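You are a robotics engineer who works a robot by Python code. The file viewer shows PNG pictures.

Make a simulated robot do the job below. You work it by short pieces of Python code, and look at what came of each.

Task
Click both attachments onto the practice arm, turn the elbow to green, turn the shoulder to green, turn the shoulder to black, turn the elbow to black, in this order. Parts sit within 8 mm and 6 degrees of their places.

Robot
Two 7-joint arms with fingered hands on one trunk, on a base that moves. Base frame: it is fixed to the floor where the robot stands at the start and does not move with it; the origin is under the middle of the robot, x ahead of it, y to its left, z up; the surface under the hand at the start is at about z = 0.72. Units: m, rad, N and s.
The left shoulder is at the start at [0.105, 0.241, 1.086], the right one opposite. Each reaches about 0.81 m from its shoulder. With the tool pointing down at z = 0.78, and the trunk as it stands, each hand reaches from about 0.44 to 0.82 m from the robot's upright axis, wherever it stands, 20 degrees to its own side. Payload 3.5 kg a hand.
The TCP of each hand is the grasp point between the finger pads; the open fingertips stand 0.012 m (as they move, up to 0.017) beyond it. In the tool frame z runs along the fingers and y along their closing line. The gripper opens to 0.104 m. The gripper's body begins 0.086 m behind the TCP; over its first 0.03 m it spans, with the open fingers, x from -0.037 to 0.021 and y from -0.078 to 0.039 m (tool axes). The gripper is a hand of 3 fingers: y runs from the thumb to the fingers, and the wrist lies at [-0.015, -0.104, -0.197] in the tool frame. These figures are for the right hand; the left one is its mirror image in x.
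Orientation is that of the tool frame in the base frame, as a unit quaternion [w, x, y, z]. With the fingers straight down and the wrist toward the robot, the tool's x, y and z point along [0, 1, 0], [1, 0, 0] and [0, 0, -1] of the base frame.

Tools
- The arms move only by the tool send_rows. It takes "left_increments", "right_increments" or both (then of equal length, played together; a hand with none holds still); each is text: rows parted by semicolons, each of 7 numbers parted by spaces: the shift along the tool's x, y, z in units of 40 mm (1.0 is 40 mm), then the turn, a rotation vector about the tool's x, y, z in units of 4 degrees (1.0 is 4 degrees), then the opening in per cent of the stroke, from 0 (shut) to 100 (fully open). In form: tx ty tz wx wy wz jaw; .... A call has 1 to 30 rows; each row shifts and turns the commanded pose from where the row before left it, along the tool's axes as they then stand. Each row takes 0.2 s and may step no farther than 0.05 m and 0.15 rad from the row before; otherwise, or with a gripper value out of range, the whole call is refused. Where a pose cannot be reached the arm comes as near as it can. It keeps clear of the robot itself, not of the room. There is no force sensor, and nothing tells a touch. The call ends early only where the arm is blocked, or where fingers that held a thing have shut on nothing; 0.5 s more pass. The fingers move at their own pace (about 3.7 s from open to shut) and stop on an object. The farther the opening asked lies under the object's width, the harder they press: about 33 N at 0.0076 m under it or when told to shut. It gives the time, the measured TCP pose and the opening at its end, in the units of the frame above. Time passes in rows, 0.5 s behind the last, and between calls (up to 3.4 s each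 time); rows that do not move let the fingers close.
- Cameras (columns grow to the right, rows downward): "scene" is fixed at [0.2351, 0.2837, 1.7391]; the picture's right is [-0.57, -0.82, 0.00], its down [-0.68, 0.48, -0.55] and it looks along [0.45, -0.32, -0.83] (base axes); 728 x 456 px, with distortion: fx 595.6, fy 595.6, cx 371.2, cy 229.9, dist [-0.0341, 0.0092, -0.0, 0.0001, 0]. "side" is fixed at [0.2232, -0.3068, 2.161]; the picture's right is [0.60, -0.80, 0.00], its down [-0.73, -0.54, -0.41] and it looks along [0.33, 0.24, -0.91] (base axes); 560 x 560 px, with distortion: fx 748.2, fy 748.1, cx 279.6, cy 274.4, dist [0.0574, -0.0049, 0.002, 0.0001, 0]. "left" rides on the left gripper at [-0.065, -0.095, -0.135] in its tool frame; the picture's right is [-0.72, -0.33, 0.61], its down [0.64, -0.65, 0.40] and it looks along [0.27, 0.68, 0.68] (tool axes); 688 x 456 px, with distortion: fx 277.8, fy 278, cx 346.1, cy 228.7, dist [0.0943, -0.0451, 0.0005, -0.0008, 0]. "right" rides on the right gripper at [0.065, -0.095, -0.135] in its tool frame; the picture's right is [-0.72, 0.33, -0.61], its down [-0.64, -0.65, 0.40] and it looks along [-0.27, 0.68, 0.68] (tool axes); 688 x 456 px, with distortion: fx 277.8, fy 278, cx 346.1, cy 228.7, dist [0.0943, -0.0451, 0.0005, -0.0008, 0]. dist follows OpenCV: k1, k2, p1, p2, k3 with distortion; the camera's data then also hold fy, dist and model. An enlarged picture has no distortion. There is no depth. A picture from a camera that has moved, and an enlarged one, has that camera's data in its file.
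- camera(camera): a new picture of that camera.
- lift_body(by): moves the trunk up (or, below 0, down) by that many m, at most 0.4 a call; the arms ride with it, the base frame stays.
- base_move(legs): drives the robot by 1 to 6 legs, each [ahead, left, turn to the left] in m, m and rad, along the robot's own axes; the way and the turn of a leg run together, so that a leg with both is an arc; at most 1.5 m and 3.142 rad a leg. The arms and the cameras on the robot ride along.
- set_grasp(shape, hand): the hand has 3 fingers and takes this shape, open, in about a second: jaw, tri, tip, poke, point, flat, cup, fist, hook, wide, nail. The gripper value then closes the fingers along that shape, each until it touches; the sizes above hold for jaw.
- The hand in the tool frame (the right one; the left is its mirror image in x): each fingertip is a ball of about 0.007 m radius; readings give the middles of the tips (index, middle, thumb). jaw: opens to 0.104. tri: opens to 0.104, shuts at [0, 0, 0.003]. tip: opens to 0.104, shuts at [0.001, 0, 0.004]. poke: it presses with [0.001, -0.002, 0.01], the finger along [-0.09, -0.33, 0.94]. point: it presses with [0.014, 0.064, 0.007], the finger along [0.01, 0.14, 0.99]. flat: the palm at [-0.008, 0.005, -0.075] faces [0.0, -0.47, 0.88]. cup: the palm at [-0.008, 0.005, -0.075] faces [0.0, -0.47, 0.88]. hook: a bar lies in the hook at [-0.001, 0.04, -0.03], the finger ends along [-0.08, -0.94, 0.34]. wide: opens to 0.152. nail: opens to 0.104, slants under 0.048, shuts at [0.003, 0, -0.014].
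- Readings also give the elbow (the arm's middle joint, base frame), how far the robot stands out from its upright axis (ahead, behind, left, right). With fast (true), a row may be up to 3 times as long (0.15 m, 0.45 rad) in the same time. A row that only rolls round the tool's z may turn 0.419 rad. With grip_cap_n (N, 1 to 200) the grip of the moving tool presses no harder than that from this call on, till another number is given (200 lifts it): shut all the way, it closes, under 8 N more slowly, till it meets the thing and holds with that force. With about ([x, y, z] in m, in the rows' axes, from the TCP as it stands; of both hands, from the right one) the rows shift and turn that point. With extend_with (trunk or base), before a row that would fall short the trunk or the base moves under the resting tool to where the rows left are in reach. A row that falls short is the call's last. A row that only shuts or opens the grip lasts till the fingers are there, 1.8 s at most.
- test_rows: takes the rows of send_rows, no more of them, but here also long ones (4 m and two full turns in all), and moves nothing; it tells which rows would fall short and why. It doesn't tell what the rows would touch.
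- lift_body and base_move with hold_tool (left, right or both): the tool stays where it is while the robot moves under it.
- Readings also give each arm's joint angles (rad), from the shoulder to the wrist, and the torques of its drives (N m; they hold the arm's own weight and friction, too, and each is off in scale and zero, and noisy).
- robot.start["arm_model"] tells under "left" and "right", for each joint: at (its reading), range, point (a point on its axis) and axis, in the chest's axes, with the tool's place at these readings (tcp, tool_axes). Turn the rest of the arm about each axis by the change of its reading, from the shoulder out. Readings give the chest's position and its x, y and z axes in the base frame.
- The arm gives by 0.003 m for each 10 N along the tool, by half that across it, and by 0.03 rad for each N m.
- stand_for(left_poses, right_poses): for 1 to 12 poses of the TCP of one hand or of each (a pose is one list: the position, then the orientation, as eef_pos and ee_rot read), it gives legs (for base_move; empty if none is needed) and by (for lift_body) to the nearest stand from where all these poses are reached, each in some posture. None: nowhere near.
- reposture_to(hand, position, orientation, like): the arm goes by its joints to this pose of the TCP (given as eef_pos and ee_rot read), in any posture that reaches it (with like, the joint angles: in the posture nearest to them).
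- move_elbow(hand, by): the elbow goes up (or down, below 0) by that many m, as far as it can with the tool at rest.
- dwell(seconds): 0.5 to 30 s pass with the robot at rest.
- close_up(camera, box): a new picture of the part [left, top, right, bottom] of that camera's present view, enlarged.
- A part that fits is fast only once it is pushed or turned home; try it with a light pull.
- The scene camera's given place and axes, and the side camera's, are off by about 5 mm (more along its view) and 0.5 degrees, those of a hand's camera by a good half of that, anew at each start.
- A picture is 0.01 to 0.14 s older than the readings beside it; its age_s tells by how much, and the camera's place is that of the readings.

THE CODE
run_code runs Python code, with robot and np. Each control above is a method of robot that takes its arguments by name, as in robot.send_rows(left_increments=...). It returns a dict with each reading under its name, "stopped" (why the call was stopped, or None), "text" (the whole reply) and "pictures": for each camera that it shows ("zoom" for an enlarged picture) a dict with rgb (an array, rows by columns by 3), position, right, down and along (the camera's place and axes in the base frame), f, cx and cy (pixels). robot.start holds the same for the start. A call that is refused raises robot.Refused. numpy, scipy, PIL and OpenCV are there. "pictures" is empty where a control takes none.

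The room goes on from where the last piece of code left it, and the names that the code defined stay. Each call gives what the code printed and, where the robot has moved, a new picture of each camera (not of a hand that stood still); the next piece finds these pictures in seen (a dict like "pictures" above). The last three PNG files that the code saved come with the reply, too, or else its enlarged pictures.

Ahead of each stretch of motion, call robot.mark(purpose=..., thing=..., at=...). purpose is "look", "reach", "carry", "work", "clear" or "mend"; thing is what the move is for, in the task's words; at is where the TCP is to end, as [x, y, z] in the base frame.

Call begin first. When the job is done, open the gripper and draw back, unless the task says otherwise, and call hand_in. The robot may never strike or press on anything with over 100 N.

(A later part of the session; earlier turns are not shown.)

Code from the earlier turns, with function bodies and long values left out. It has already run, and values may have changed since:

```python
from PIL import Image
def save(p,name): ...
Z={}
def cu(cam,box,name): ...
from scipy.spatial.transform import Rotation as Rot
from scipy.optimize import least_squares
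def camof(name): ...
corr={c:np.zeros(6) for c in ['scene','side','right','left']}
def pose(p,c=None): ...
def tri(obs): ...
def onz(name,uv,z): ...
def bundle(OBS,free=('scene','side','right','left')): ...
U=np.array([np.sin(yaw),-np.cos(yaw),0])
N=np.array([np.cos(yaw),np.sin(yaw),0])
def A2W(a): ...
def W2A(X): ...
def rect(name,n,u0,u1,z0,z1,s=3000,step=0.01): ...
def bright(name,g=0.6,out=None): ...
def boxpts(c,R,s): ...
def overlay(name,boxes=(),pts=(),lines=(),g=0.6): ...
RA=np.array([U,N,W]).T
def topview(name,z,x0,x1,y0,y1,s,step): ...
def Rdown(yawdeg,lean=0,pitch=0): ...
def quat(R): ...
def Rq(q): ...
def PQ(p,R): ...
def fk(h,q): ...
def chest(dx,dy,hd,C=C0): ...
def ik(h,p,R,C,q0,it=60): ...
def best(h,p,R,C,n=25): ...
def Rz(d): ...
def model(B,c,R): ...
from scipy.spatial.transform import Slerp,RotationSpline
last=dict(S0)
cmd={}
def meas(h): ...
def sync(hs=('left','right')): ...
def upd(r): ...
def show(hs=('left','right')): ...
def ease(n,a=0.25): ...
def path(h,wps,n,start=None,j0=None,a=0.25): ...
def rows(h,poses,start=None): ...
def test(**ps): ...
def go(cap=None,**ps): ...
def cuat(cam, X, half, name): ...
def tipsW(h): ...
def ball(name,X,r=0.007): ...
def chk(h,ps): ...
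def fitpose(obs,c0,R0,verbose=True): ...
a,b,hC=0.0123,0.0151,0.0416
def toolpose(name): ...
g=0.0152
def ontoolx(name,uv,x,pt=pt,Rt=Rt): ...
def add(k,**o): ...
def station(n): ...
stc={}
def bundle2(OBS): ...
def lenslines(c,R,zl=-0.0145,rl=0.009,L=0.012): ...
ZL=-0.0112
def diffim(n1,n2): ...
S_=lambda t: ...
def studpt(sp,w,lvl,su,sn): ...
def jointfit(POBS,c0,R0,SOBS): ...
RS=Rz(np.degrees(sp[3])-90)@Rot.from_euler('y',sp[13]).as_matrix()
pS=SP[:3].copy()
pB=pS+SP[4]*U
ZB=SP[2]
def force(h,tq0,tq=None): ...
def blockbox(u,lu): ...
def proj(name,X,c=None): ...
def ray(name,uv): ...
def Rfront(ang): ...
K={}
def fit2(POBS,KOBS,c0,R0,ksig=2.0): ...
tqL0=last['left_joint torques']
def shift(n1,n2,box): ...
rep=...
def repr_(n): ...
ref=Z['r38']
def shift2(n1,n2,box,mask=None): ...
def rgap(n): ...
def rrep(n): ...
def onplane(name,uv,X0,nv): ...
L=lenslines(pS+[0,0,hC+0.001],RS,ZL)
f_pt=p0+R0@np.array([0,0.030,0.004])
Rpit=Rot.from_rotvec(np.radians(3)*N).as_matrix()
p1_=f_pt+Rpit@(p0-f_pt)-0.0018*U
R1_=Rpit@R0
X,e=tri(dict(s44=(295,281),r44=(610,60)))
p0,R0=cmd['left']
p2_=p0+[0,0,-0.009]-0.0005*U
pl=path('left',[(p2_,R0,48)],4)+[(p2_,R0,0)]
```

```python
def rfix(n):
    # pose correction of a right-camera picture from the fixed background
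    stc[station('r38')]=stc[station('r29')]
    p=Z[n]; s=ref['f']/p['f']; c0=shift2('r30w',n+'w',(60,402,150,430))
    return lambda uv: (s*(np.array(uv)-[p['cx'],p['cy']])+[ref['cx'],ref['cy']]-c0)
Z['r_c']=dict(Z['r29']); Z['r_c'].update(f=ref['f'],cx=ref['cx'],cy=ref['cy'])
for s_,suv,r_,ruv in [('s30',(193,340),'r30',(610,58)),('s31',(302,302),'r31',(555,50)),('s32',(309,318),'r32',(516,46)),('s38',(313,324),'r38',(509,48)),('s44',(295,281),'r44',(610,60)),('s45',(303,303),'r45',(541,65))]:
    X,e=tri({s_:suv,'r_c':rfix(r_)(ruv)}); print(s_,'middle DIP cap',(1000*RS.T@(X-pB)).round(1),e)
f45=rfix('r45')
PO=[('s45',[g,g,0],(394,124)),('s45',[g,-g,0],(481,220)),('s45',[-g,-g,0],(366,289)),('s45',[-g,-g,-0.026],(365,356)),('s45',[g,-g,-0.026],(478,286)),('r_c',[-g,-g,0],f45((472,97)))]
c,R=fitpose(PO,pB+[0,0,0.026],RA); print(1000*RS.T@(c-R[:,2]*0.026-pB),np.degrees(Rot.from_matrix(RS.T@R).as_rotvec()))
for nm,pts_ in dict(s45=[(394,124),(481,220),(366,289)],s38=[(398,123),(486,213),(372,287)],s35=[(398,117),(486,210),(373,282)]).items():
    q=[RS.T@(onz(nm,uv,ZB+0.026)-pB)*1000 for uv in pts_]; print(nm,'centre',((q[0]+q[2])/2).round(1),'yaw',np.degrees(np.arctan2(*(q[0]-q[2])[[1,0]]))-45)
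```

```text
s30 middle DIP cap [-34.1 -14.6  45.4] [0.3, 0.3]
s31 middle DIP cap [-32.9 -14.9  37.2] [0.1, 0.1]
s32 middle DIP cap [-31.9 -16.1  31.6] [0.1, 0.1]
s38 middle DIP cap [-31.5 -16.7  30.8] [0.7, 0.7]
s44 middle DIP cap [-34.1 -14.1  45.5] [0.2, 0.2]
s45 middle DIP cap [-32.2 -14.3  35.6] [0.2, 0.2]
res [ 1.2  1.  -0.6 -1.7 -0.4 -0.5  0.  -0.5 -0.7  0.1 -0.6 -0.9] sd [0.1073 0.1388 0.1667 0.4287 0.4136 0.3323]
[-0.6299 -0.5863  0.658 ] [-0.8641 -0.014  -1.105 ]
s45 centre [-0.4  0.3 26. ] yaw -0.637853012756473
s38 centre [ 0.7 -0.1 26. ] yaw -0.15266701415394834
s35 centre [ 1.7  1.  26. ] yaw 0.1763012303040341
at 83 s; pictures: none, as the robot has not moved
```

```python
p0,R0=cmd['left']; pG3=p0+0.0015*U; RG3=Rot.from_euler('z',0.6,degrees=True).as_matrix()@R0
Rpress=Rot.from_rotvec(np.radians(-2.3)*N).as_matrix()@RG3
pl=[(pG3,RG3,0)]*2+path('left',[(pG3+[0,0,-0.0125],Rpress,0)],9,start=(pG3,RG3)); pl+=[pl[-1]]*2
robot.mark(purpose='work',thing='gripper attachment',at=[float(v) for v in pG3])
r=go(cap=28,left=pl); print(force('left',tqL0))
rgap('r46'); rrep('r46'); cu('scene',[342,200,422,260],'s46'); cu('left',[280,185,440,350],'l46')
bright('r46',0.5,'a'); bright('s46',0.5,'b'); Image.fromarray(diffim('l45','l46')).save('c.png')
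```

```text
t 85.8 stopped None chest [0.1488, -0.2404, 1.0916]
left [ 0.6764 -0.0477  0.937 ] err mm [ 0.3  2.6 11.7] deg [ 0.74 -0.17  0.01] w 0.0416 
  q [2.159, 0.087, -2.149, 1.054, 1.667, -1.885, 2.414] tq [4.64, 0.58, 1.66, -0.25, 1.7, 1.04, -0.23] elbow [0.459, 0.0026, 1.1761] 
  tips [[-0.0059, 0.0282, 0.0046], [0.0112, 0.0298, 0.0027], [-0.0008, -0.0311, 0.0038]]
[ -1.6491   1.0249 -21.3601]
r46 deg -0.07 z mm {'block': 0.0, 'sblock': -0.02, 'finger': -0.14, 'palm': -0.8, 'cubetop': -1.04} n mm {'block': 0.0, 'sblock': 0.05, 'finger': -2.52, 'palm': -0.19, 'cubetop': 2.02}
at 86 s; pictures: scene, side, a.png, b.png, c.png
```

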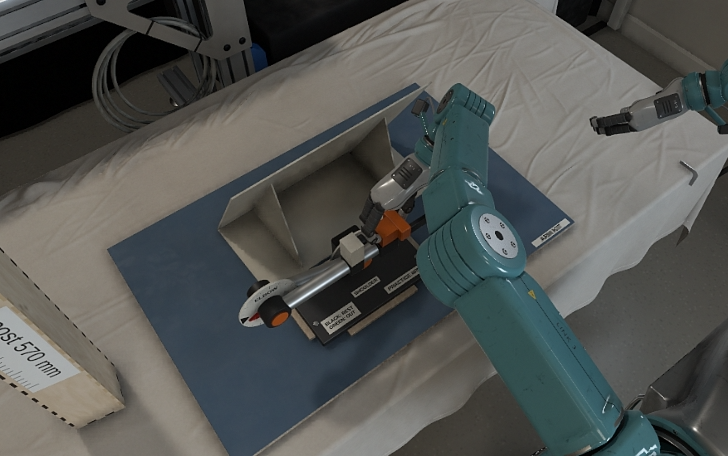

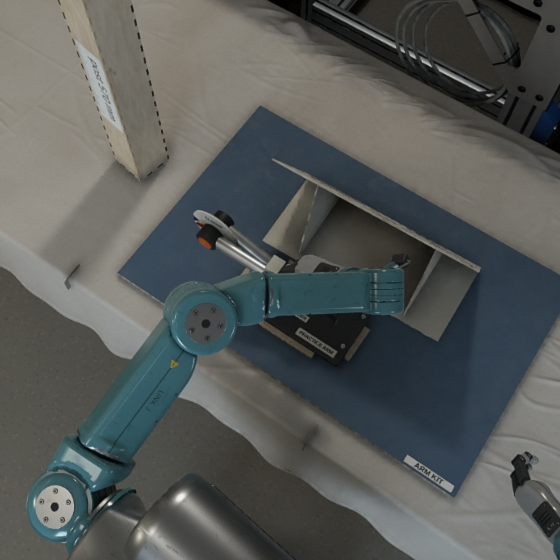

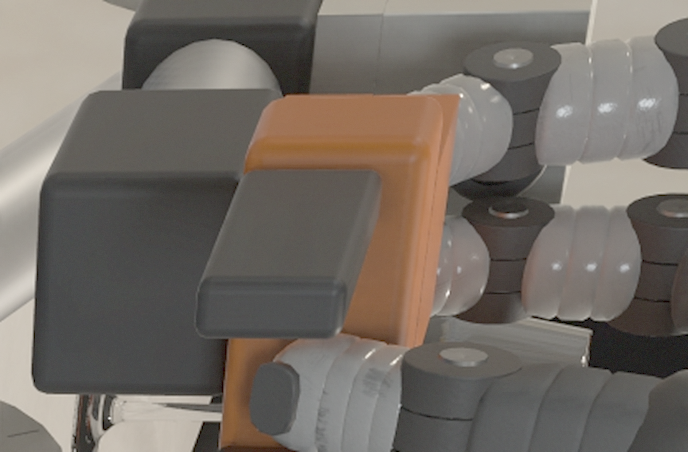

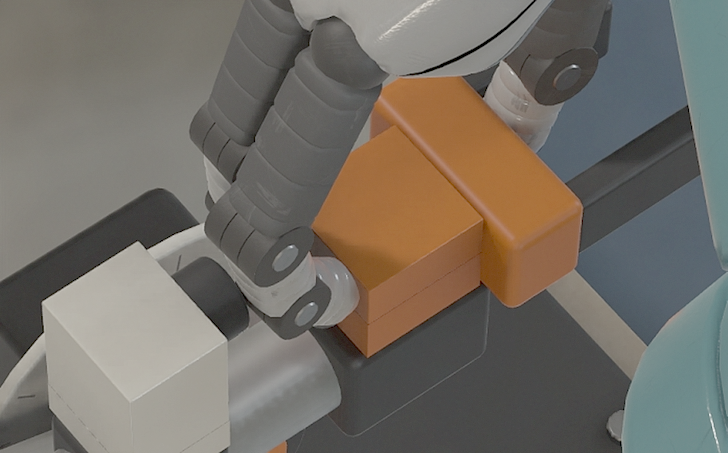

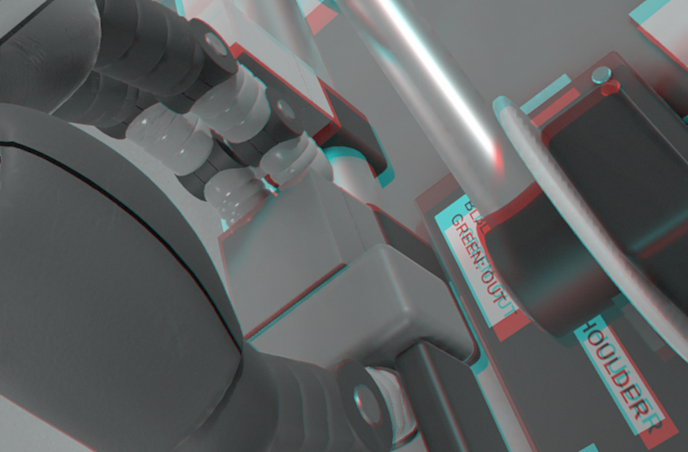

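```python
pl=path('left',[(pG3+[0,0,-0.002],RG3,0),(pG3+[0,0,0.002],RG3,0)],9)
r=go(left=pl); print(force('left',tqL0))
rgap('r47'); rrep('r46'); rrep('r47'); cu('scene',[342,200,422,260],'s47'); cu('left',[280,185,440,350],'l47')
bright('r47',0.5,'a'); Image.fromarray(diffim('s46','s47')).save('b.png'); Image.fromarray(diffim('l46','l47')).save('c.png')
```

```text
t 87.8 stopped None chest [0.1508, -0.2384, 1.0915]
left [ 0.6767 -0.0491  0.9382] err mm [ 0.6  1.2 -1.6] deg [0.04 0.03 0.02] w 0.0411 
  q [2.159, 0.068, -2.152, 1.038, 1.662, -1.909, 2.409] tq [17.76, 0.57, 4.69, -3.35, -0.15, -1.03, -0.09] elbow [0.457, -0.0047, 1.1728] 
  tips [[-0.0067, 0.0294, 0.0039], [0.0115, 0.0298, 0.0046], [-0.0008, -0.0311, 0.0038]]
[-2.8504 -1.191   4.3664]
r46 deg -0.07 z mm {'block': 0.0, 'sblock': -0.02, 'finger': -0.14, 'palm': -0.8, 'cubetop': -1.04} n mm {'block': 0.0, 'sblock': 0.05, 'finger': -2.52, 'palm': -0.19, 'cubetop': 2.02}
r47 deg -0.14 z mm {'block': 0.0, 'sblock': -0.04, 'finger': -0.04, 'palm': -0.7, 'cubetop': -0.92} n mm {'block': 0.0, 'sblock': -0.02, 'finger': -2.71, 'palm': -0.35, 'cubetop': 2.63}
at 88 s; pictures: scene, side, a.png, b.png, c.png
```

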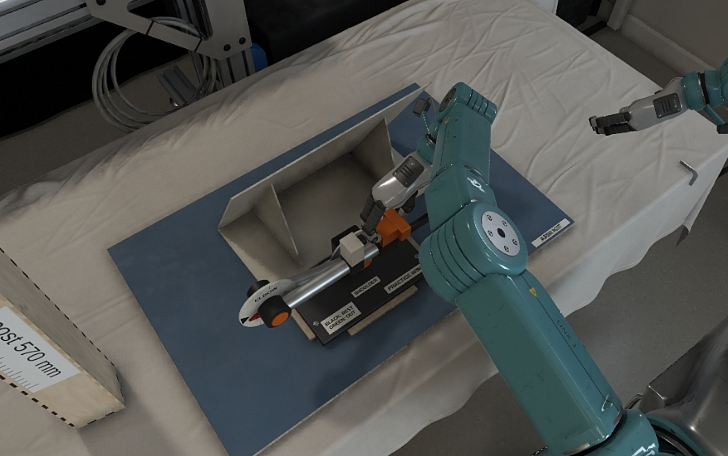

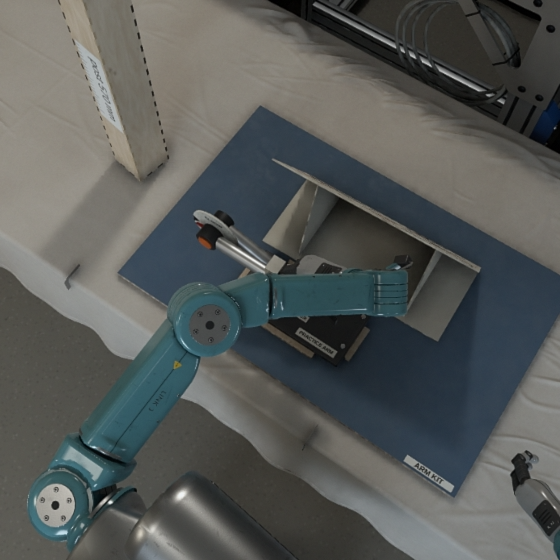

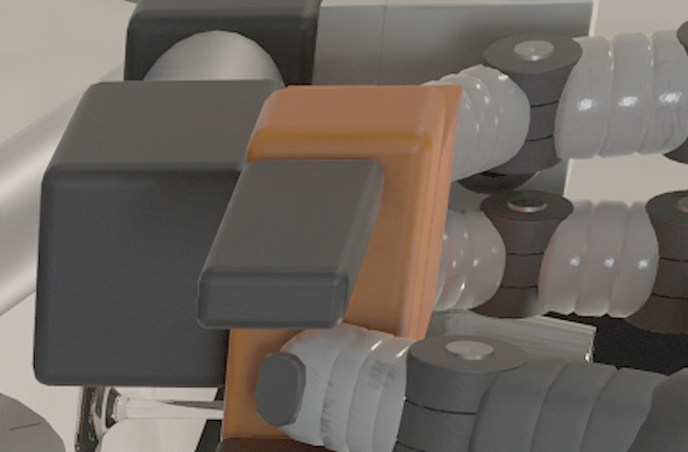

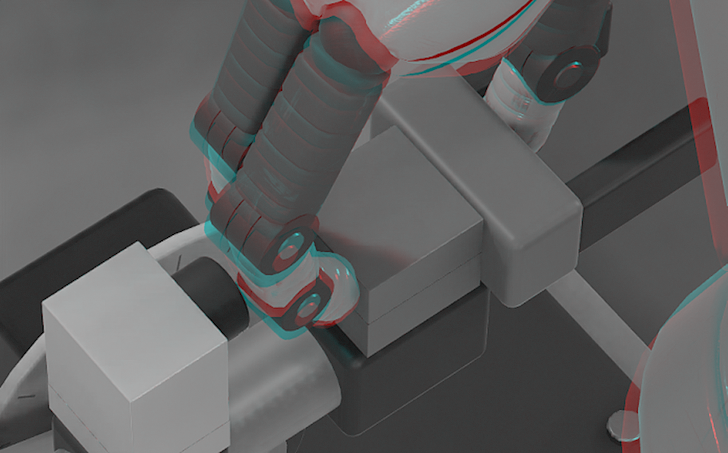

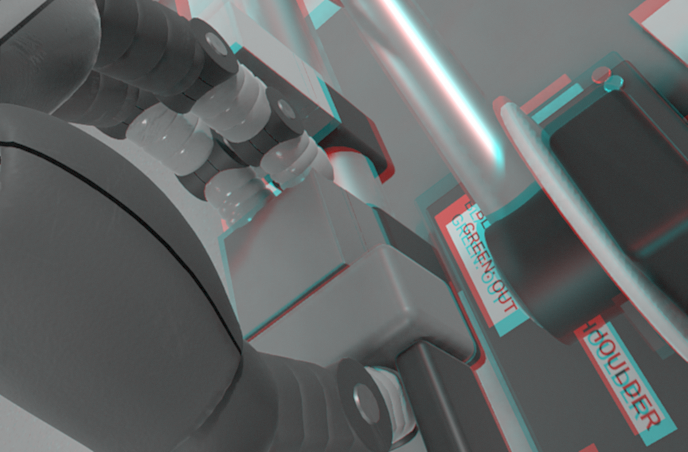

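```python
rep('s32'); rep('s46'); rep('s47')
EL=np.array([-0.1763,0,0.9022]); SH=np.array([0.0117,0,0.8332])
def rotA(c,deg):   # turn about a joint axis, counter-clockwise as the robot sees it
    R=Rot.from_rotvec(-np.radians(deg)*N).as_matrix(); return R,c-R@c
def armpose(p,R,el,sh,bias=np.zeros(3)):
    Re,te=rotA(A2W(EL)+bias,el); Rs,ts=rotA(A2W(SH)+bias,-sh); return Rs@(Re@p+te)+ts,Rs@Re@R
RT=Rfront(0); pT=pB+[0,0,-0.0056]-0.001*U-0.001*N
pw=pG3+0.0007*U
appr=path('left',[(pw-0.007*N+[0,0,0.032],RG3,48),([0.61,-0.045,0.975],Slerp([0,1],Rot.from_matrix([RG3,RT]))(0.45).as_matrix(),74),(pT-0.065*N+[0,0,0.008],RT,74),(pT-0.028*N,RT,74)],24,start=(pw-0.006*N+[0,0,0.002],RG3),j0=48,a=0.12)
seq=appr[2::3]+[(pT,RT,74)]+[(*armpose(pT,RT,e,0),0) for e in np.linspace(15,120,8)]+[(*armpose(pT,RT,120,s),0) for s in np.linspace(10,100,10)]
test(left=seq)
C=(np.array(last['chest position']),np.array(last['chest axes']).T); q=last['left_joint angles']
for p_,R_,_ in seq:
    q,e,pts=ik('left',p_,R_,C,q); print(p_.round(3),q.round(2),round(e,4),'elbow',pts[3].round(2),'wrist',pts[5].round(2))
```

```text
s32 C [ 0.   -0.01] block [0.   0.01] G [-0.02 -0.  ]
s46 C [-0.58  0.24] block [-0.67  0.44] G [-4.25  3.7 ]
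s47 C [-0.52  0.1 ] block [-0.62  0.41] G [-4.09  3.69]
left hand would fall short: row 3, 4, 5, 6, 7, 8, 9, 10, 11, 12, 13, 14, 15, 16, 17, 18, 19, 20, 21, 22, 23, 24, 25, 26, 27 (row 3: joint 3, 7 at its end (1 is at the shoulder); short by 0.007 m and 0.087 rad; another posture of the arm reaches the last pose; with extend_with the robot looks for a place from which the rows are in reach)
left fingertips at the last pose, as now bent (base frame): [[0.681, -0.312, 1.059], [0.681, -0.329, 1.065], [0.679, -0.298, 1.118]]
[ 0.667 -0.051  0.971] [ 2.24  0.12 -2.11  1.13  1.71 -1.93  2.5 ] 0.0 elbow [0.45 0.01 1.2 ] wrist [ 0.66 -0.17  1.16]
[ 0.645 -0.049  0.974] [ 2.32  0.33 -2.03  1.46  1.76 -1.79  2.92] 0.0 elbow [0.43 0.08 1.22] wrist [ 0.61 -0.14  1.18]
[ 0.619 -0.046  0.975] [ 2.74  0.22 -2.57  1.72  2.2  -1.2   3.  ] 0.015 elbow [0.37 0.05 1.31] wrist [ 0.57 -0.1   1.19]
[ 0.609 -0.045  0.974] [ 2.78  0.4  -2.57  1.78  2.24 -1.08  3.  ] 0.0586 elbow [0.35 0.11 1.31] wrist [ 0.56 -0.04  1.2 ]
[ 0.605 -0.044  0.963] [ 2.75  0.63 -2.57  1.84  2.23 -0.91  3.  ] 0.1 elbow [0.34 0.17 1.28] wrist [0.56 0.02 1.18]
[ 0.603 -0.043  0.945] [ 2.65  0.94 -2.57  1.94  2.14 -0.62  3.  ] 0.1345 elbow [0.32 0.24 1.21] wrist [0.53 0.09 1.12]
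[ 0.602 -0.042  0.924] [ 2.38  1.2  -2.57  2.08  2.04 -0.06  3.  ] 0.1517 elbow [0.29 0.28 1.13] wrist [0.48 0.12 1.  ]
[ 0.639 -0.04   0.912] [ 2.1   0.82 -2.57  2.33  2.86  1.18  2.28] 0.0761 elbow [0.39 0.21 1.13] wrist [0.41 0.   0.94]
[ 0.667 -0.039  0.912] [ 2.12  0.79 -2.57  2.22  2.86  1.07  2.34] 0.0788 elbow [0.39 0.2  1.13] wrist [0.44 0.01 0.94]
[ 0.666 -0.029  0.967] [ 2.3   0.9  -2.57  2.26  2.86  0.85  2.54] 0.0733 elbow [0.36 0.23 1.16] wrist [0.45 0.03 0.99]
[ 0.665 -0.005  1.018] [ 2.48  1.05 -2.57  2.25  2.86  0.59  2.74] 0.0661 elbow [0.31 0.26 1.17] wrist [0.46 0.06 1.04]
[0.664 0.031 1.06 ] [ 2.64  1.21 -2.57  2.16  2.86  0.25  2.94] 0.0572 elbow [0.27 0.28 1.16] wrist [0.48 0.11 1.08]
[0.662 0.077 1.092] [ 2.76  1.42 -2.57  2.07  2.86 -0.03  3.  ] 0.0489 elbow [0.23 0.3  1.12] wrist [0.47 0.17 1.1 ]
[0.66  0.129 1.111] [ 2.85  1.63 -2.56  1.99  2.86 -0.23  3.  ] 0.0541 elbow [0.19 0.3  1.07] wrist [0.46 0.23 1.09]
[0.658 0.185 1.116] [ 2.97  1.85 -2.57  1.88  2.86 -0.44  3.  ] 0.0723 elbow [0.17 0.3  1.02] wrist [0.44 0.28 1.07]
[0.656 0.24  1.106] [ 2.97  1.99 -2.57  1.86  2.86 -0.43  3.  ] 0.0961 elbow [0.15 0.28 0.98] wrist [0.42 0.3  1.03]
[0.654 0.29  1.082] [ 2.97  2.14 -2.53  1.81  2.86 -0.49  3.  ] 0.1267 elbow [0.13 0.26 0.94] wrist [0.4  0.32 0.99]
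[0.656 0.242 1.131] [ 2.97  2.02 -2.52  1.9   2.86 -0.4   3.  ] 0.1152 elbow [0.15 0.28 0.97] wrist [0.42 0.29 1.04]
[0.658 0.187 1.171] [ 2.97  1.88 -2.52  1.99  2.86 -0.28  3.  ] 0.1078 elbow [0.16 0.29 1.01] wrist [0.43 0.26 1.08]
[0.66  0.125 1.201] [ 2.97  1.71 -2.57  2.11  2.86 -0.06  3.  ] 0.1062 elbow [0.18 0.3  1.05] wrist [0.44 0.2  1.11]
[0.663 0.059 1.219] [ 2.97  1.52 -2.57  2.17  2.86  0.05  3.  ] 0.1064 elbow [0.2 0.3 1.1] wrist [0.44 0.16 1.14]
[ 0.665 -0.009  1.226] [ 2.97  1.32 -2.57  2.21  2.86  0.13  3.  ] 0.1108 elbow [0.23 0.29 1.16] wrist [0.45 0.12 1.16]
[ 0.668 -0.077  1.221] [ 2.97  1.11 -2.57  2.22  2.86  0.2   3.  ] 0.1194 elbow [0.25 0.26 1.21] wrist [0.46 0.08 1.18]
[ 0.67  -0.143  1.204] [ 2.97  0.88 -2.57  2.21  2.86  0.23  3.  ] 0.1316 elbow [0.27 0.23 1.26] wrist [0.46 0.03 1.19]
[ 0.673 -0.206  1.175] [ 2.97  0.66 -2.57  2.17  2.86  0.24  3.  ] 0.1465 elbow [0.29 0.17 1.3 ] wrist [ 0.47 -0.01  1.2 ]
[ 0.675 -0.262  1.137] [ 2.97  0.43 -2.57  2.11  2.86  0.21  3.  ] 0.1632 elbow [0.31 0.11 1.33] wrist [ 0.48 -0.06  1.2 ]
[ 0.677 -0.311  1.089] [ 2.97  0.22 -2.57  2.04  2.86  0.16  3.  ] 0.1811 elbow [0.31 0.05 1.35] wrist [ 0.49 -0.11  1.2 ]
at 88 s; pictures: scene, side
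```

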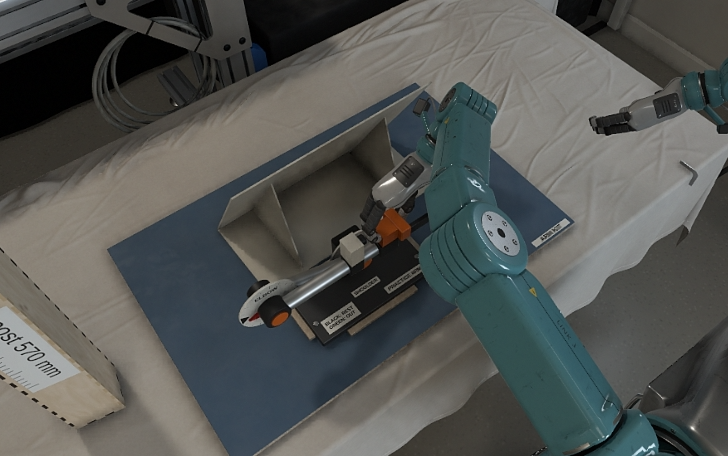

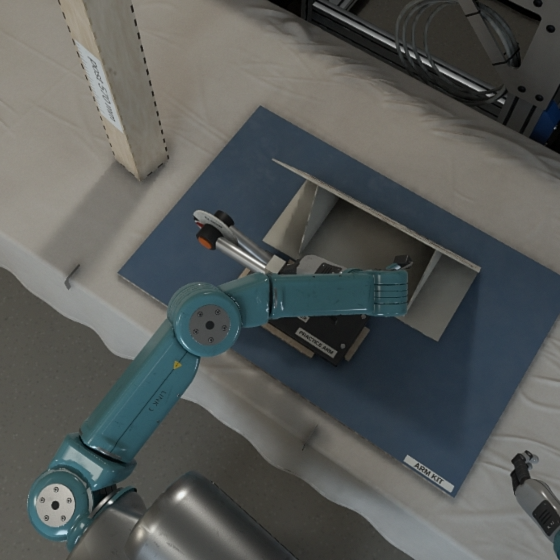

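```python
RT=Rdown(2.1); bias=np.array([0.002,0,0.001])
pT=pB+[0,0,-0.015+0.0035]-0.0035*U+0.0035*N+bias
pw=pG3+0.0007*U-[0,0,0.001]
rel=[(pw,RG3,48),(pw,RG3,48),(pw-0.003*N+[0,0,0.001],RG3,48)]
appr=path('left',[(pw-0.006*N+[0,0,0.008],RG3,48),(pw-0.007*N+[0,0,0.027],RG3,48),(pT+[0,-0.005,0.066],Rdown(60,0,-3),48),(pT+[0,0,0.062],Rdown(8),48),(pT+[0,0,0.05],RT,48)],20,start=rel[-1][:2],j0=48,a=0.15)
chk('left',rel+appr)
test(left=rel+appr)
seq=appr[3::4]+[(pT,RT,48)]+[(*armpose(pT,RT,e,0),0) for e in np.linspace(20,120,6)]+[(*armpose(pT,RT,120,s),0) for s in np.linspace(100/6,100,6)]
seq+=[(*armpose(pT,RT,120,s),0) for s in np.linspace(500/6,0,6)]+[(*armpose(pT,RT,e,0),0) for e in np.linspace(100,0,6)]
test(left=seq)
q=last['left_joint angles']
for p_,R_,_ in seq[:18]:
    q,e,pts=ik('left',p_,R_,C,q); print(p_.round(3),q.round(2),round(e,4),'elbow',pts[3].round(2),'wrist',pts[5].round(2))
```

```text
left max step 0.018403725231593736 0.09892465171728376
every row is in reach
left fingertips at the last pose, as now bent (base frame): [[0.702, -0.04, 0.954], [0.702, -0.022, 0.954], [0.642, -0.035, 0.955]]
left hand would fall short: row 12, 24 (row 12: the arm is stretched; short by 0.026 m and 0.122 rad; another posture of the arm reaches the last pose; with extend_with the robot looks for a place from which the rows are in reach)
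left fingertips at the last pose, as now bent (base frame): [[0.702, -0.04, 0.904], [0.702, -0.022, 0.904], [0.642, -0.035, 0.905]]
[ 0.67  -0.05   0.969] [ 2.26  0.15 -2.12  1.22  1.64 -1.86  2.33] 0.0001 elbow [0.45 0.02 1.21] wrist [ 0.64 -0.17  1.15]
[ 0.673 -0.042  0.973] [ 2.35  0.32 -2.1   1.5   1.51 -1.66  2.11] 0.0 elbow [0.43 0.07 1.22] wrist [ 0.61 -0.14  1.16]
[ 0.673 -0.038  0.973] [ 2.38  0.48 -2.09  1.69  1.38 -1.45  1.83] 0.0 elbow [0.41 0.12 1.23] wrist [ 0.58 -0.1   1.17]
[ 0.673 -0.037  0.971] [ 2.39  0.64 -2.08  1.79  1.33 -1.22  1.47] 0.0 elbow [0.39 0.16 1.22] wrist [ 0.57 -0.05  1.17]
[ 0.673 -0.036  0.957] [ 2.35  0.72 -2.07  1.81  1.33 -1.06  1.2 ] 0.0 elbow [0.39 0.18 1.2 ] wrist [ 0.57 -0.03  1.15]
[ 0.673 -0.036  0.907] [ 2.27  0.72 -2.12  1.83  1.2  -1.    1.3 ] 0.0 elbow [0.4  0.18 1.18] wrist [ 0.57 -0.03  1.1 ]
[ 0.672 -0.022  0.979] [ 2.33  0.95 -2.02  1.81  1.51 -0.84  1.08] 0.0 elbow [0.35 0.23 1.17] wrist [0.56 0.06 1.16]
[0.671 0.016 1.042] [ 2.3   1.14 -1.89  1.68  1.95 -0.77  0.74] 0.0 elbow [0.31 0.26 1.15] wrist [0.56 0.15 1.18]
[0.669 0.074 1.088] [ 2.16  1.26 -1.74  1.48  2.44 -0.82  0.38] 0.0 elbow [0.28 0.28 1.12] wrist [0.56 0.25 1.17]
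[0.666 0.143 1.111] [ 1.88  1.29 -1.51  1.2   2.86 -1.    0.14] 0.0 elbow [0.28 0.28 1.1 ] wrist [0.55 0.34 1.13]
[0.664 0.217 1.109] [ 1.32  1.13 -0.73  0.82  2.84 -1.29  0.2 ] 0.0 elbow [0.31 0.27 1.04] wrist [0.55 0.4  1.06]
[0.661 0.285 1.083] [ 1.26  0.91 -0.3   0.38  2.69 -1.56  0.3 ] 0.0125 elbow [0.37 0.22 1.04] wrist [0.54 0.43 0.98]
[0.664 0.201 1.158] [ 1.21  1.07 -0.36  0.96  2.58 -1.23  0.44] 0.0 elbow [0.31 0.26 1.02] wrist [0.55 0.39 1.1 ]
[0.668 0.099 1.205] [ 1.45  1.1  -0.56  1.3   2.29 -1.05  0.69] 0.0 elbow [0.32 0.26 1.06] wrist [0.56 0.29 1.2 ]
[ 0.672 -0.012  1.222] [ 1.75  0.98 -0.8   1.49  1.91 -1.06  1.  ] 0.0 elbow [0.36 0.24 1.1 ] wrist [0.56 0.17 1.28]
[ 0.676 -0.124  1.206] [ 1.97  0.74 -1.02  1.54  1.6  -1.16  1.23] 0.0 elbow [0.4  0.19 1.14] wrist [0.57 0.04 1.31]
[ 0.68  -0.226  1.158] [ 2.08  0.45 -1.21  1.47  1.4  -1.27  1.35] 0.0 elbow [0.44 0.11 1.17] wrist [ 0.57 -0.1   1.31]
[ 0.683 -0.31   1.083] [ 2.11  0.11 -1.39  1.27  1.28 -1.35  1.36] 0.0 elbow [0.46 0.01 1.18] wrist [ 0.58 -0.23  1.26]
at 88 s; pictures: scene, side
```

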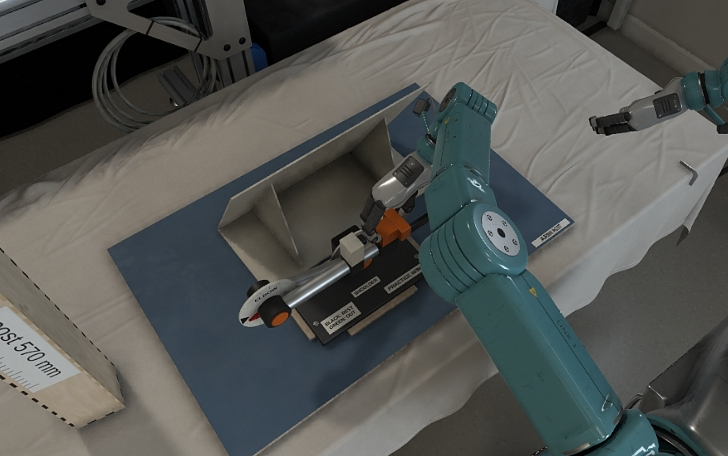

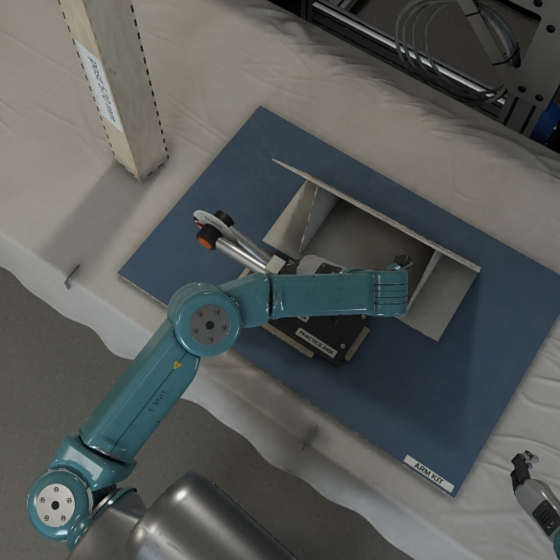

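```python
robot.mark(purpose='reach',thing='forearm of the practice arm',at=[float(v) for v in pT])
r=go(left=rel+appr)
if not r['stopped']:
    r=upd(robot.base_move(legs=[[0.015,0.08,0]],hold_tool='left')); show(['left']); sync(); print(r['robot x, y, heading'])
cu('scene',[342,200,422,260],'s48'); cu('side',[255,240,345,330],'d48'); cuat('right',pB+[0,0,0.02],36,'r48'); cu('left',[260,200,480,400],'l48')
bright('r48',0.5,'a'); Image.fromarray(np.hstack([overlay('s48')[:452],overlay('d48')[:452]])).save('b.png'); bright('l48',0.5,'c')
```

```text
t 92.8 stopped None chest [0.1504, -0.2394, 1.0913]
left [ 0.6735 -0.0347  0.9579] err mm [0.6 1.6 0.5] deg [ 0.09 -0.24  0.17] w 0.0507 
  q [2.36, 0.728, -2.077, 1.812, 1.323, -1.063, 1.204] tq [12.34, -1.44, 6.02, -2.57, -0.34, 0.2, 0.0] elbow [0.3868, 0.1851, 1.1985] 
  tips [[-0.0054, 0.0325, 0.0032], [0.0115, 0.0328, 0.0045], [-0.0006, -0.0343, 0.0029]]
t 95.1 stopped None chest [0.1675, -0.159, 1.0886]
left [ 0.6745 -0.0348  0.9574] err mm [1.6 1.5 0. ] deg [ 0.09 -0.24  0.17] w 0.0507 
  q [2.349, 0.529, -2.028, 1.82, 1.323, -1.131, 1.407] tq [12.72, -0.75, 5.81, -2.98, -0.39, 0.1, -0.06] elbow [0.4278, 0.2136, 1.2135] 
  tips [[-0.0054, 0.0325, 0.0032], [0.0115, 0.0328, 0.0045], [-0.0006, -0.0343, 0.0029]]
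[0.0809, -0.1576, -0.002]
at 95 s; pictures: scene, right, left, side, a.png, b.png, c.png
```

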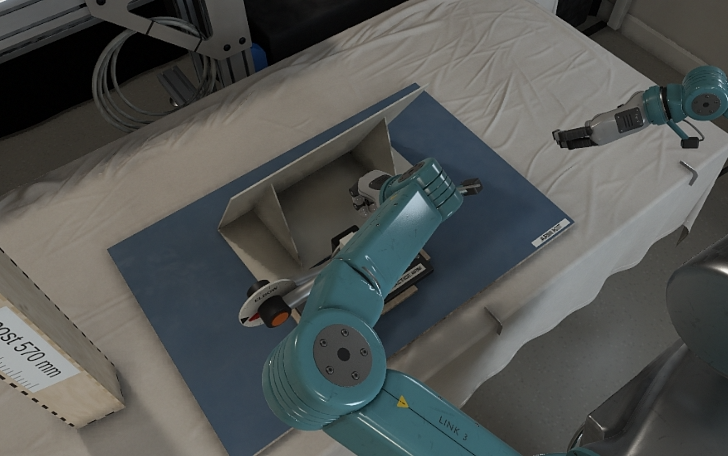

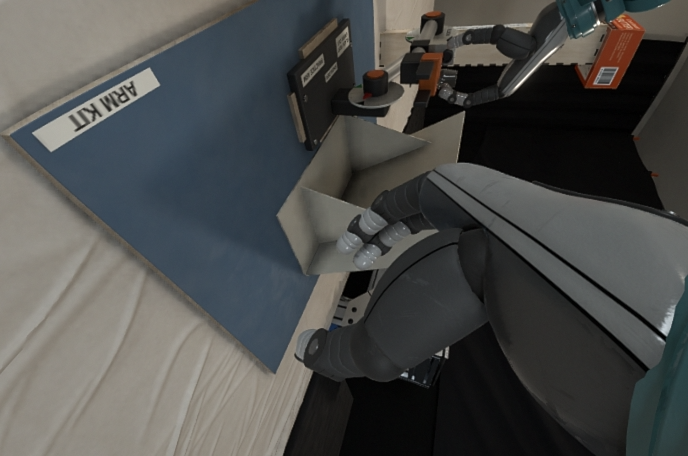

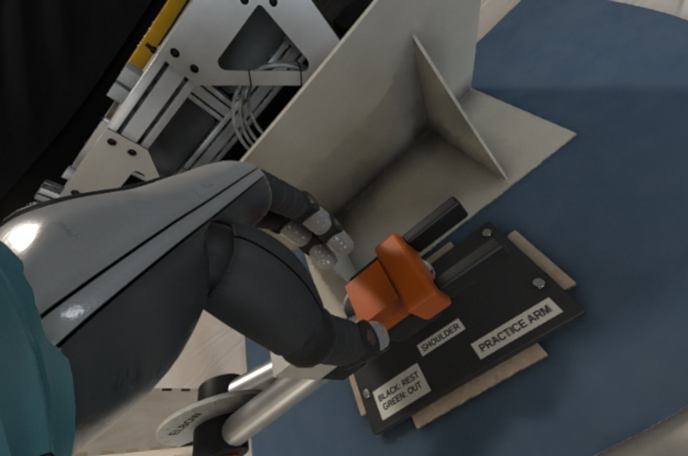

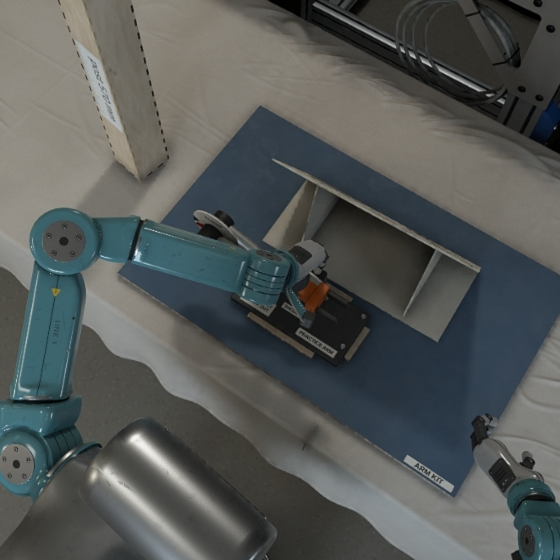

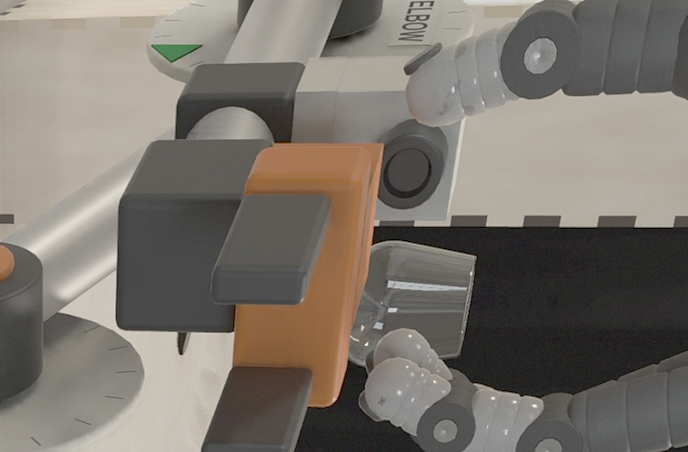

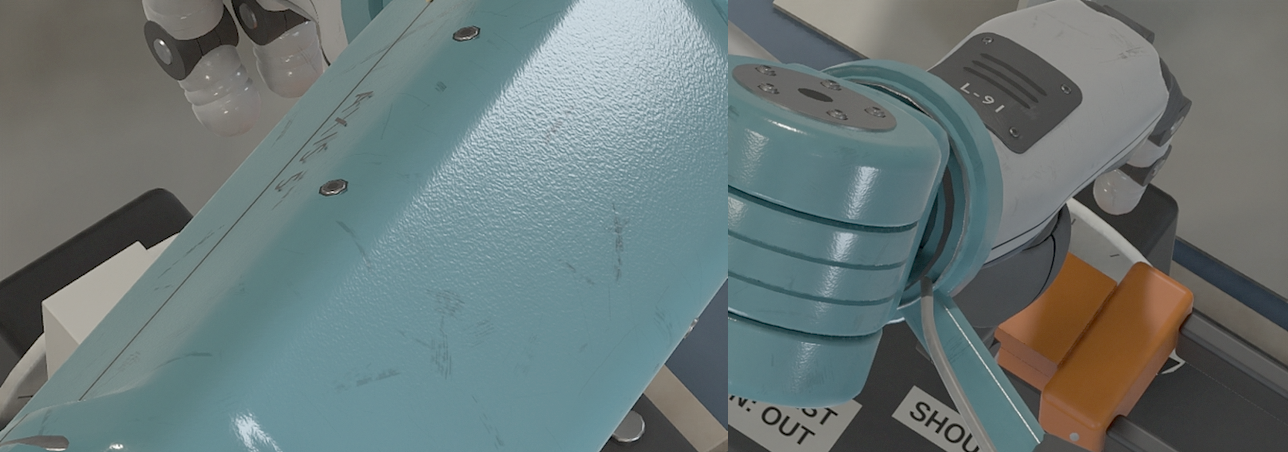

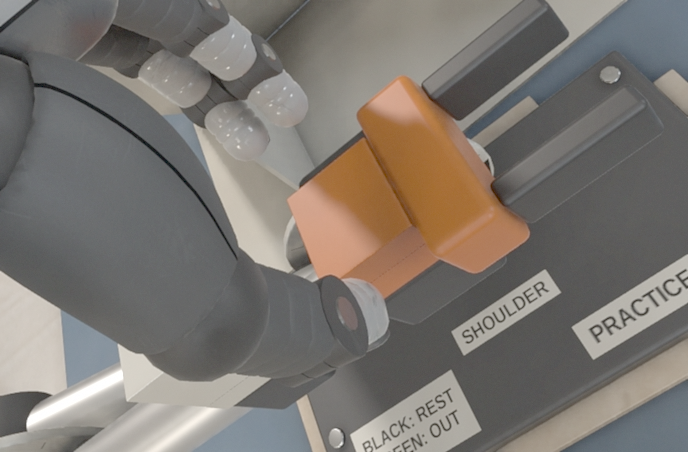

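```python
hG=0.026
Gtop=pB+RS@[-0.0003,-0.0005,0.0258]
def fitstation(KO,ks=1.5):
    st=station(KO[0][0]); ss=np.array([.003]*3+[.003]*3); cam=camof(KO[0][0])
    s=least_squares(lambda x:np.concatenate([x/ss]+[(proj(n,X,corr[cam]+x)-uv)/ks for n,X,uv in KO]),np.zeros(6),x_scale=.002); stc[st]=s.x; print(cam,s.x,s.fun[6:].round(1))
fitstation([('r48',Gtop+RS@[-g,-g,0],(383,143)),('r48',pS+RS@[-a,-b,0],(306,57)),('r48',pS+RS@[a,b,hC],(450,220))])
fitstation([('l48',Gtop+RS@[-g,g,0],(287,199)),('l48',Gtop+RS@[g,g,0],(364,137)),('l48',Gtop+RS@[g,-g,0],(413,225)),('l48',Gtop+RS@[g,-g,-hG],(438,259)),('l48',K['PA_TL'],(572,327)),('l48',K['SH_TR'],(546,269)),('l48',pS+RS@[-a,-b,hC],(127,401))])
X,e=tri(dict(s48=(290,65),d48=(389,188),r48=(390,388))); print('index',1000*RS.T@(X-pB),e)
X,e=tri(dict(s48=(225,105),r48=(400,357))); print('middle',1000*RS.T@(X-pB),e)
print('by readings',1000*(tipsW('left')-pB)@RS)
pt,Rt=toolpose('l48'); print('by picture pose',1000*(np.array(last['left_fingertips'])@Rt.T+pt-pB)@RS)
print('thumb',1000*RS.T@(onplane('r48',(435,95),pB-0.004*U,U)-pB))
print(cmd['left'][0],np.degrees(Rot.from_matrix(cmd['left'][1]@RT.T).as_rotvec()))
print('C top',shift2('s32','s48',(35,235,150,305)))
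```

```text
right [ 0.0014 -0.0042  0.003  -0.0004 -0.0002  0.0009] [ 0.4 -0.9  1.9  1.6 -2.3 -0.8]
left [ 0.0006 -0.0005 -0.0004 -0.0007 -0.0025 -0.0019] [-1.1  2.1 -2.4  2.8 -3.9  1.9  9.4 -6.4 -1.2  0.8 -1.1  0.3 -0.3 -1. ]
index [ 1.6307 35.5331 36.1612] [0.4, 0.6, 0.6]
middle [-15.6567  35.022   36.5238] [0.2, 0.2]
by readings [[  0.4219  39.6349  36.4571]
 [-16.4815  39.8865  35.1919]
 [ -4.1646 -27.1807  36.4812]]
by picture pose [[  0.8833  37.5961  35.2847]
 [-16.0226  37.8685  34.0586]
 [ -3.7899 -29.2136  35.3748]]
thumb [ -3.9537 -29.054   36.6863]
[ 0.6745 -0.0348  0.9574] [ 0.0855 -0.2415  0.1688]
C top [-0.5296  0.0293]
at 95 s; pictures: none, as the robot has not moved
```

```python
p0,R0=cmd['left']; pT=p0+0.002*U+[0,0,-0.0512]+0.0005*N; RT=R0
seq=[(pT,RT,48)]+[(*armpose(pT,RT,e,0),0) for e in np.linspace(123/8,123,8)]+[(*armpose(pT,RT,120,s),0) for s in np.linspace(103/7,103,7)]
seq+=[(*armpose(pT,RT,120,s),0) for s in np.linspace(600/7,0,7)]+[(*armpose(pT,RT,e,0),0) for e in np.linspace(103,0,7)]
t=test(left=seq)
if t['text'].startswith('every'):
    pl=path('left',[(pT,RT,48)],7)+[(pT,RT,0)]
    r=go(cap=22,left=pl)
    cuat('right',pB+[0,0,0.0],36,'r49'); cu('left',[260,190,480,390],'l49'); cu('side',[255,240,345,330],'d49')
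    bright('r49',0.5,'a'); bright('l49',0.5,'b'); bright('d49',0.5,'c')
```

```text
every row is in reach
left fingertips at the last pose, as now bent (base frame): [[0.706, -0.041, 0.902], [0.706, -0.024, 0.902], [0.64, -0.038, 0.903]]
t 98.6 stopped None chest [0.1675, -0.1585, 1.0886]
left [ 0.6725 -0.0366  0.9059] err mm [-2.6  0.2 -0.3] deg [0. 0. 0.] w 0.0232 
  q [2.246, 0.518, -2.063, 1.843, 1.185, -1.091, 1.504] tq [13.7, 0.15, 6.06, -2.48, -0.38, 0.04, -0.05] elbow [0.4422, 0.206, 1.1896] 
  tips [[-0.0057, 0.017, 0.0037], [0.0109, 0.0182, 0.0039], [-0.0001, -0.0243, 0.0028]]
at 99 s; pictures: scene, left, side, a.png, b.png, c.png
```

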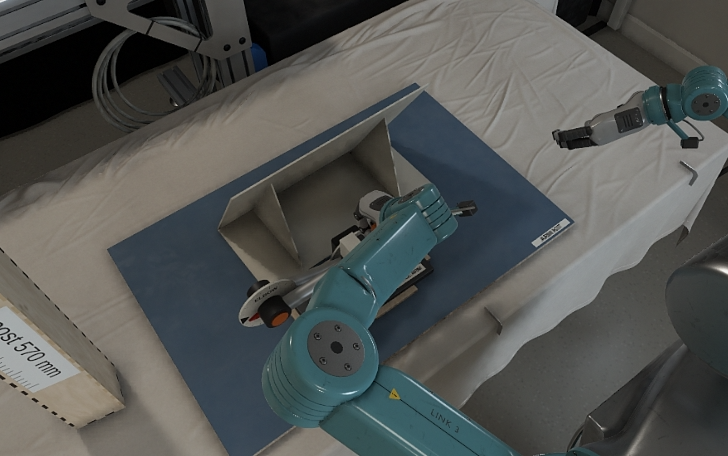

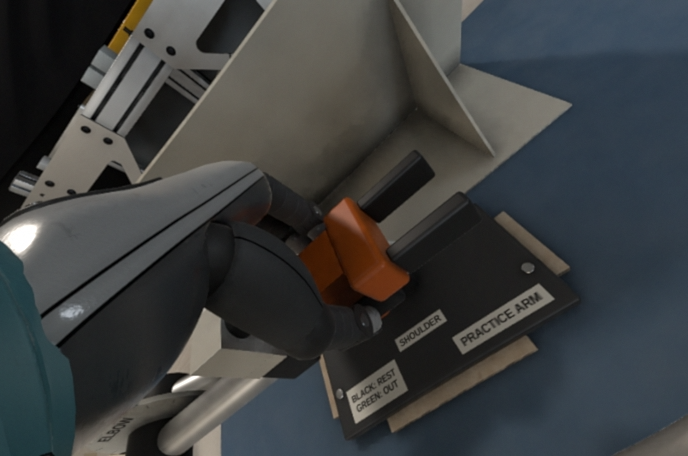

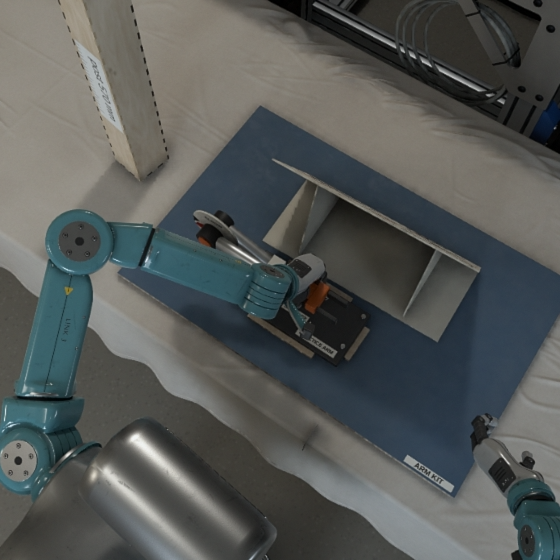

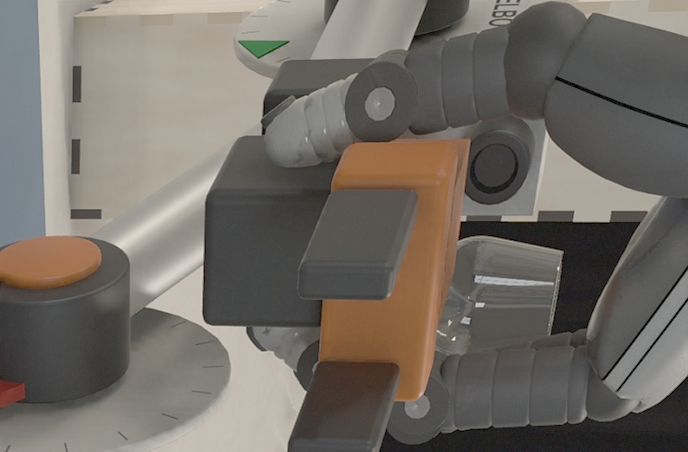

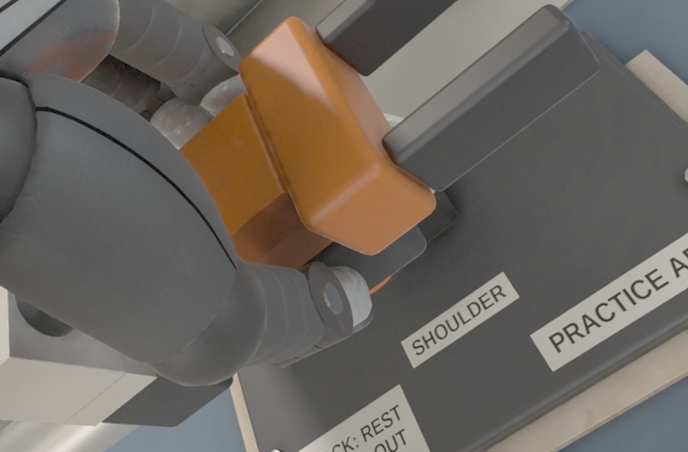

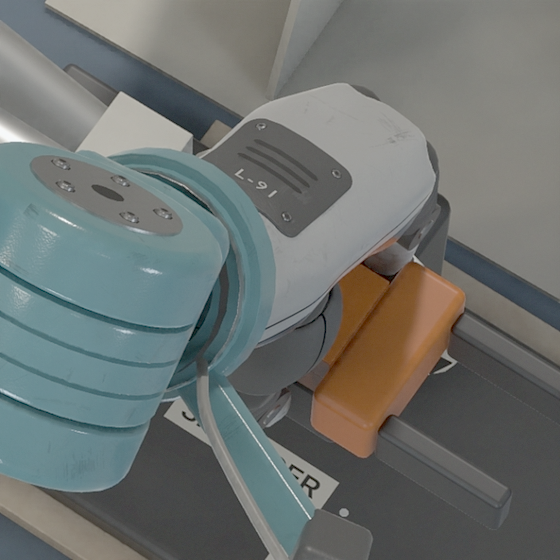

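```python
bias=-0.001*U
BOXB=[310,300,380,370]
cu('side',BOXB,'dB0'); cu('scene',[230,270,310,340],'sE0'); cu('right',[280,0,480,150],'rD0')
def arc(e0,s0,e1,s1,n,a=0.2): return [(*armpose(pT,RT,e0+(e1-e0)*t,s0+(s1-s0)*t,bias),0) for t in ease(n,a)]
pl=arc(0,0,20,0,8,0.35); chk('left',pl)
robot.mark(purpose='work',thing='elbow',at=[float(v) for v in armpose(pT,RT,120,0,bias)[0]])
r=go(left=pl)
cu('side',BOXB,'dB1'); cu('scene',[230,270,310,340],'sE1'); cu('left',[260,190,480,390],'l50'); cu('right',[280,0,480,150],'rD1')
Image.fromarray(np.hstack([diffim('dB0','dB1')[:452],diffim('sE0','sE1')[:452]])).save('a.png'); Image.fromarray(diffim('l49','l50')).save('b.png'); Image.fromarray(diffim('rD0','rD1')).save('c.png')
```

```text
left max step 0.013574881379960562 0.06377928912973972
t 100.6 stopped None chest [0.167, -0.1578, 1.0886]
left [ 0.673  -0.0233  0.9783] err mm [-1.5 -0.7 -0.5] deg [0.2  0.33 0.35] w 0.022 
  q [2.299, 0.785, -1.944, 1.888, 1.361, -0.915, 1.395] tq [14.07, -1.84, 9.62, -3.2, -0.47, 1.41, 0.05] elbow [0.3975, 0.2756, 1.1818] 
  tips [[-0.0045, 0.0158, 0.0039], [0.0101, 0.0171, 0.0043], [-0.0001, -0.0243, 0.0028]]
at 101 s; pictures: scene, left, side, a.png, b.png, c.png
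```

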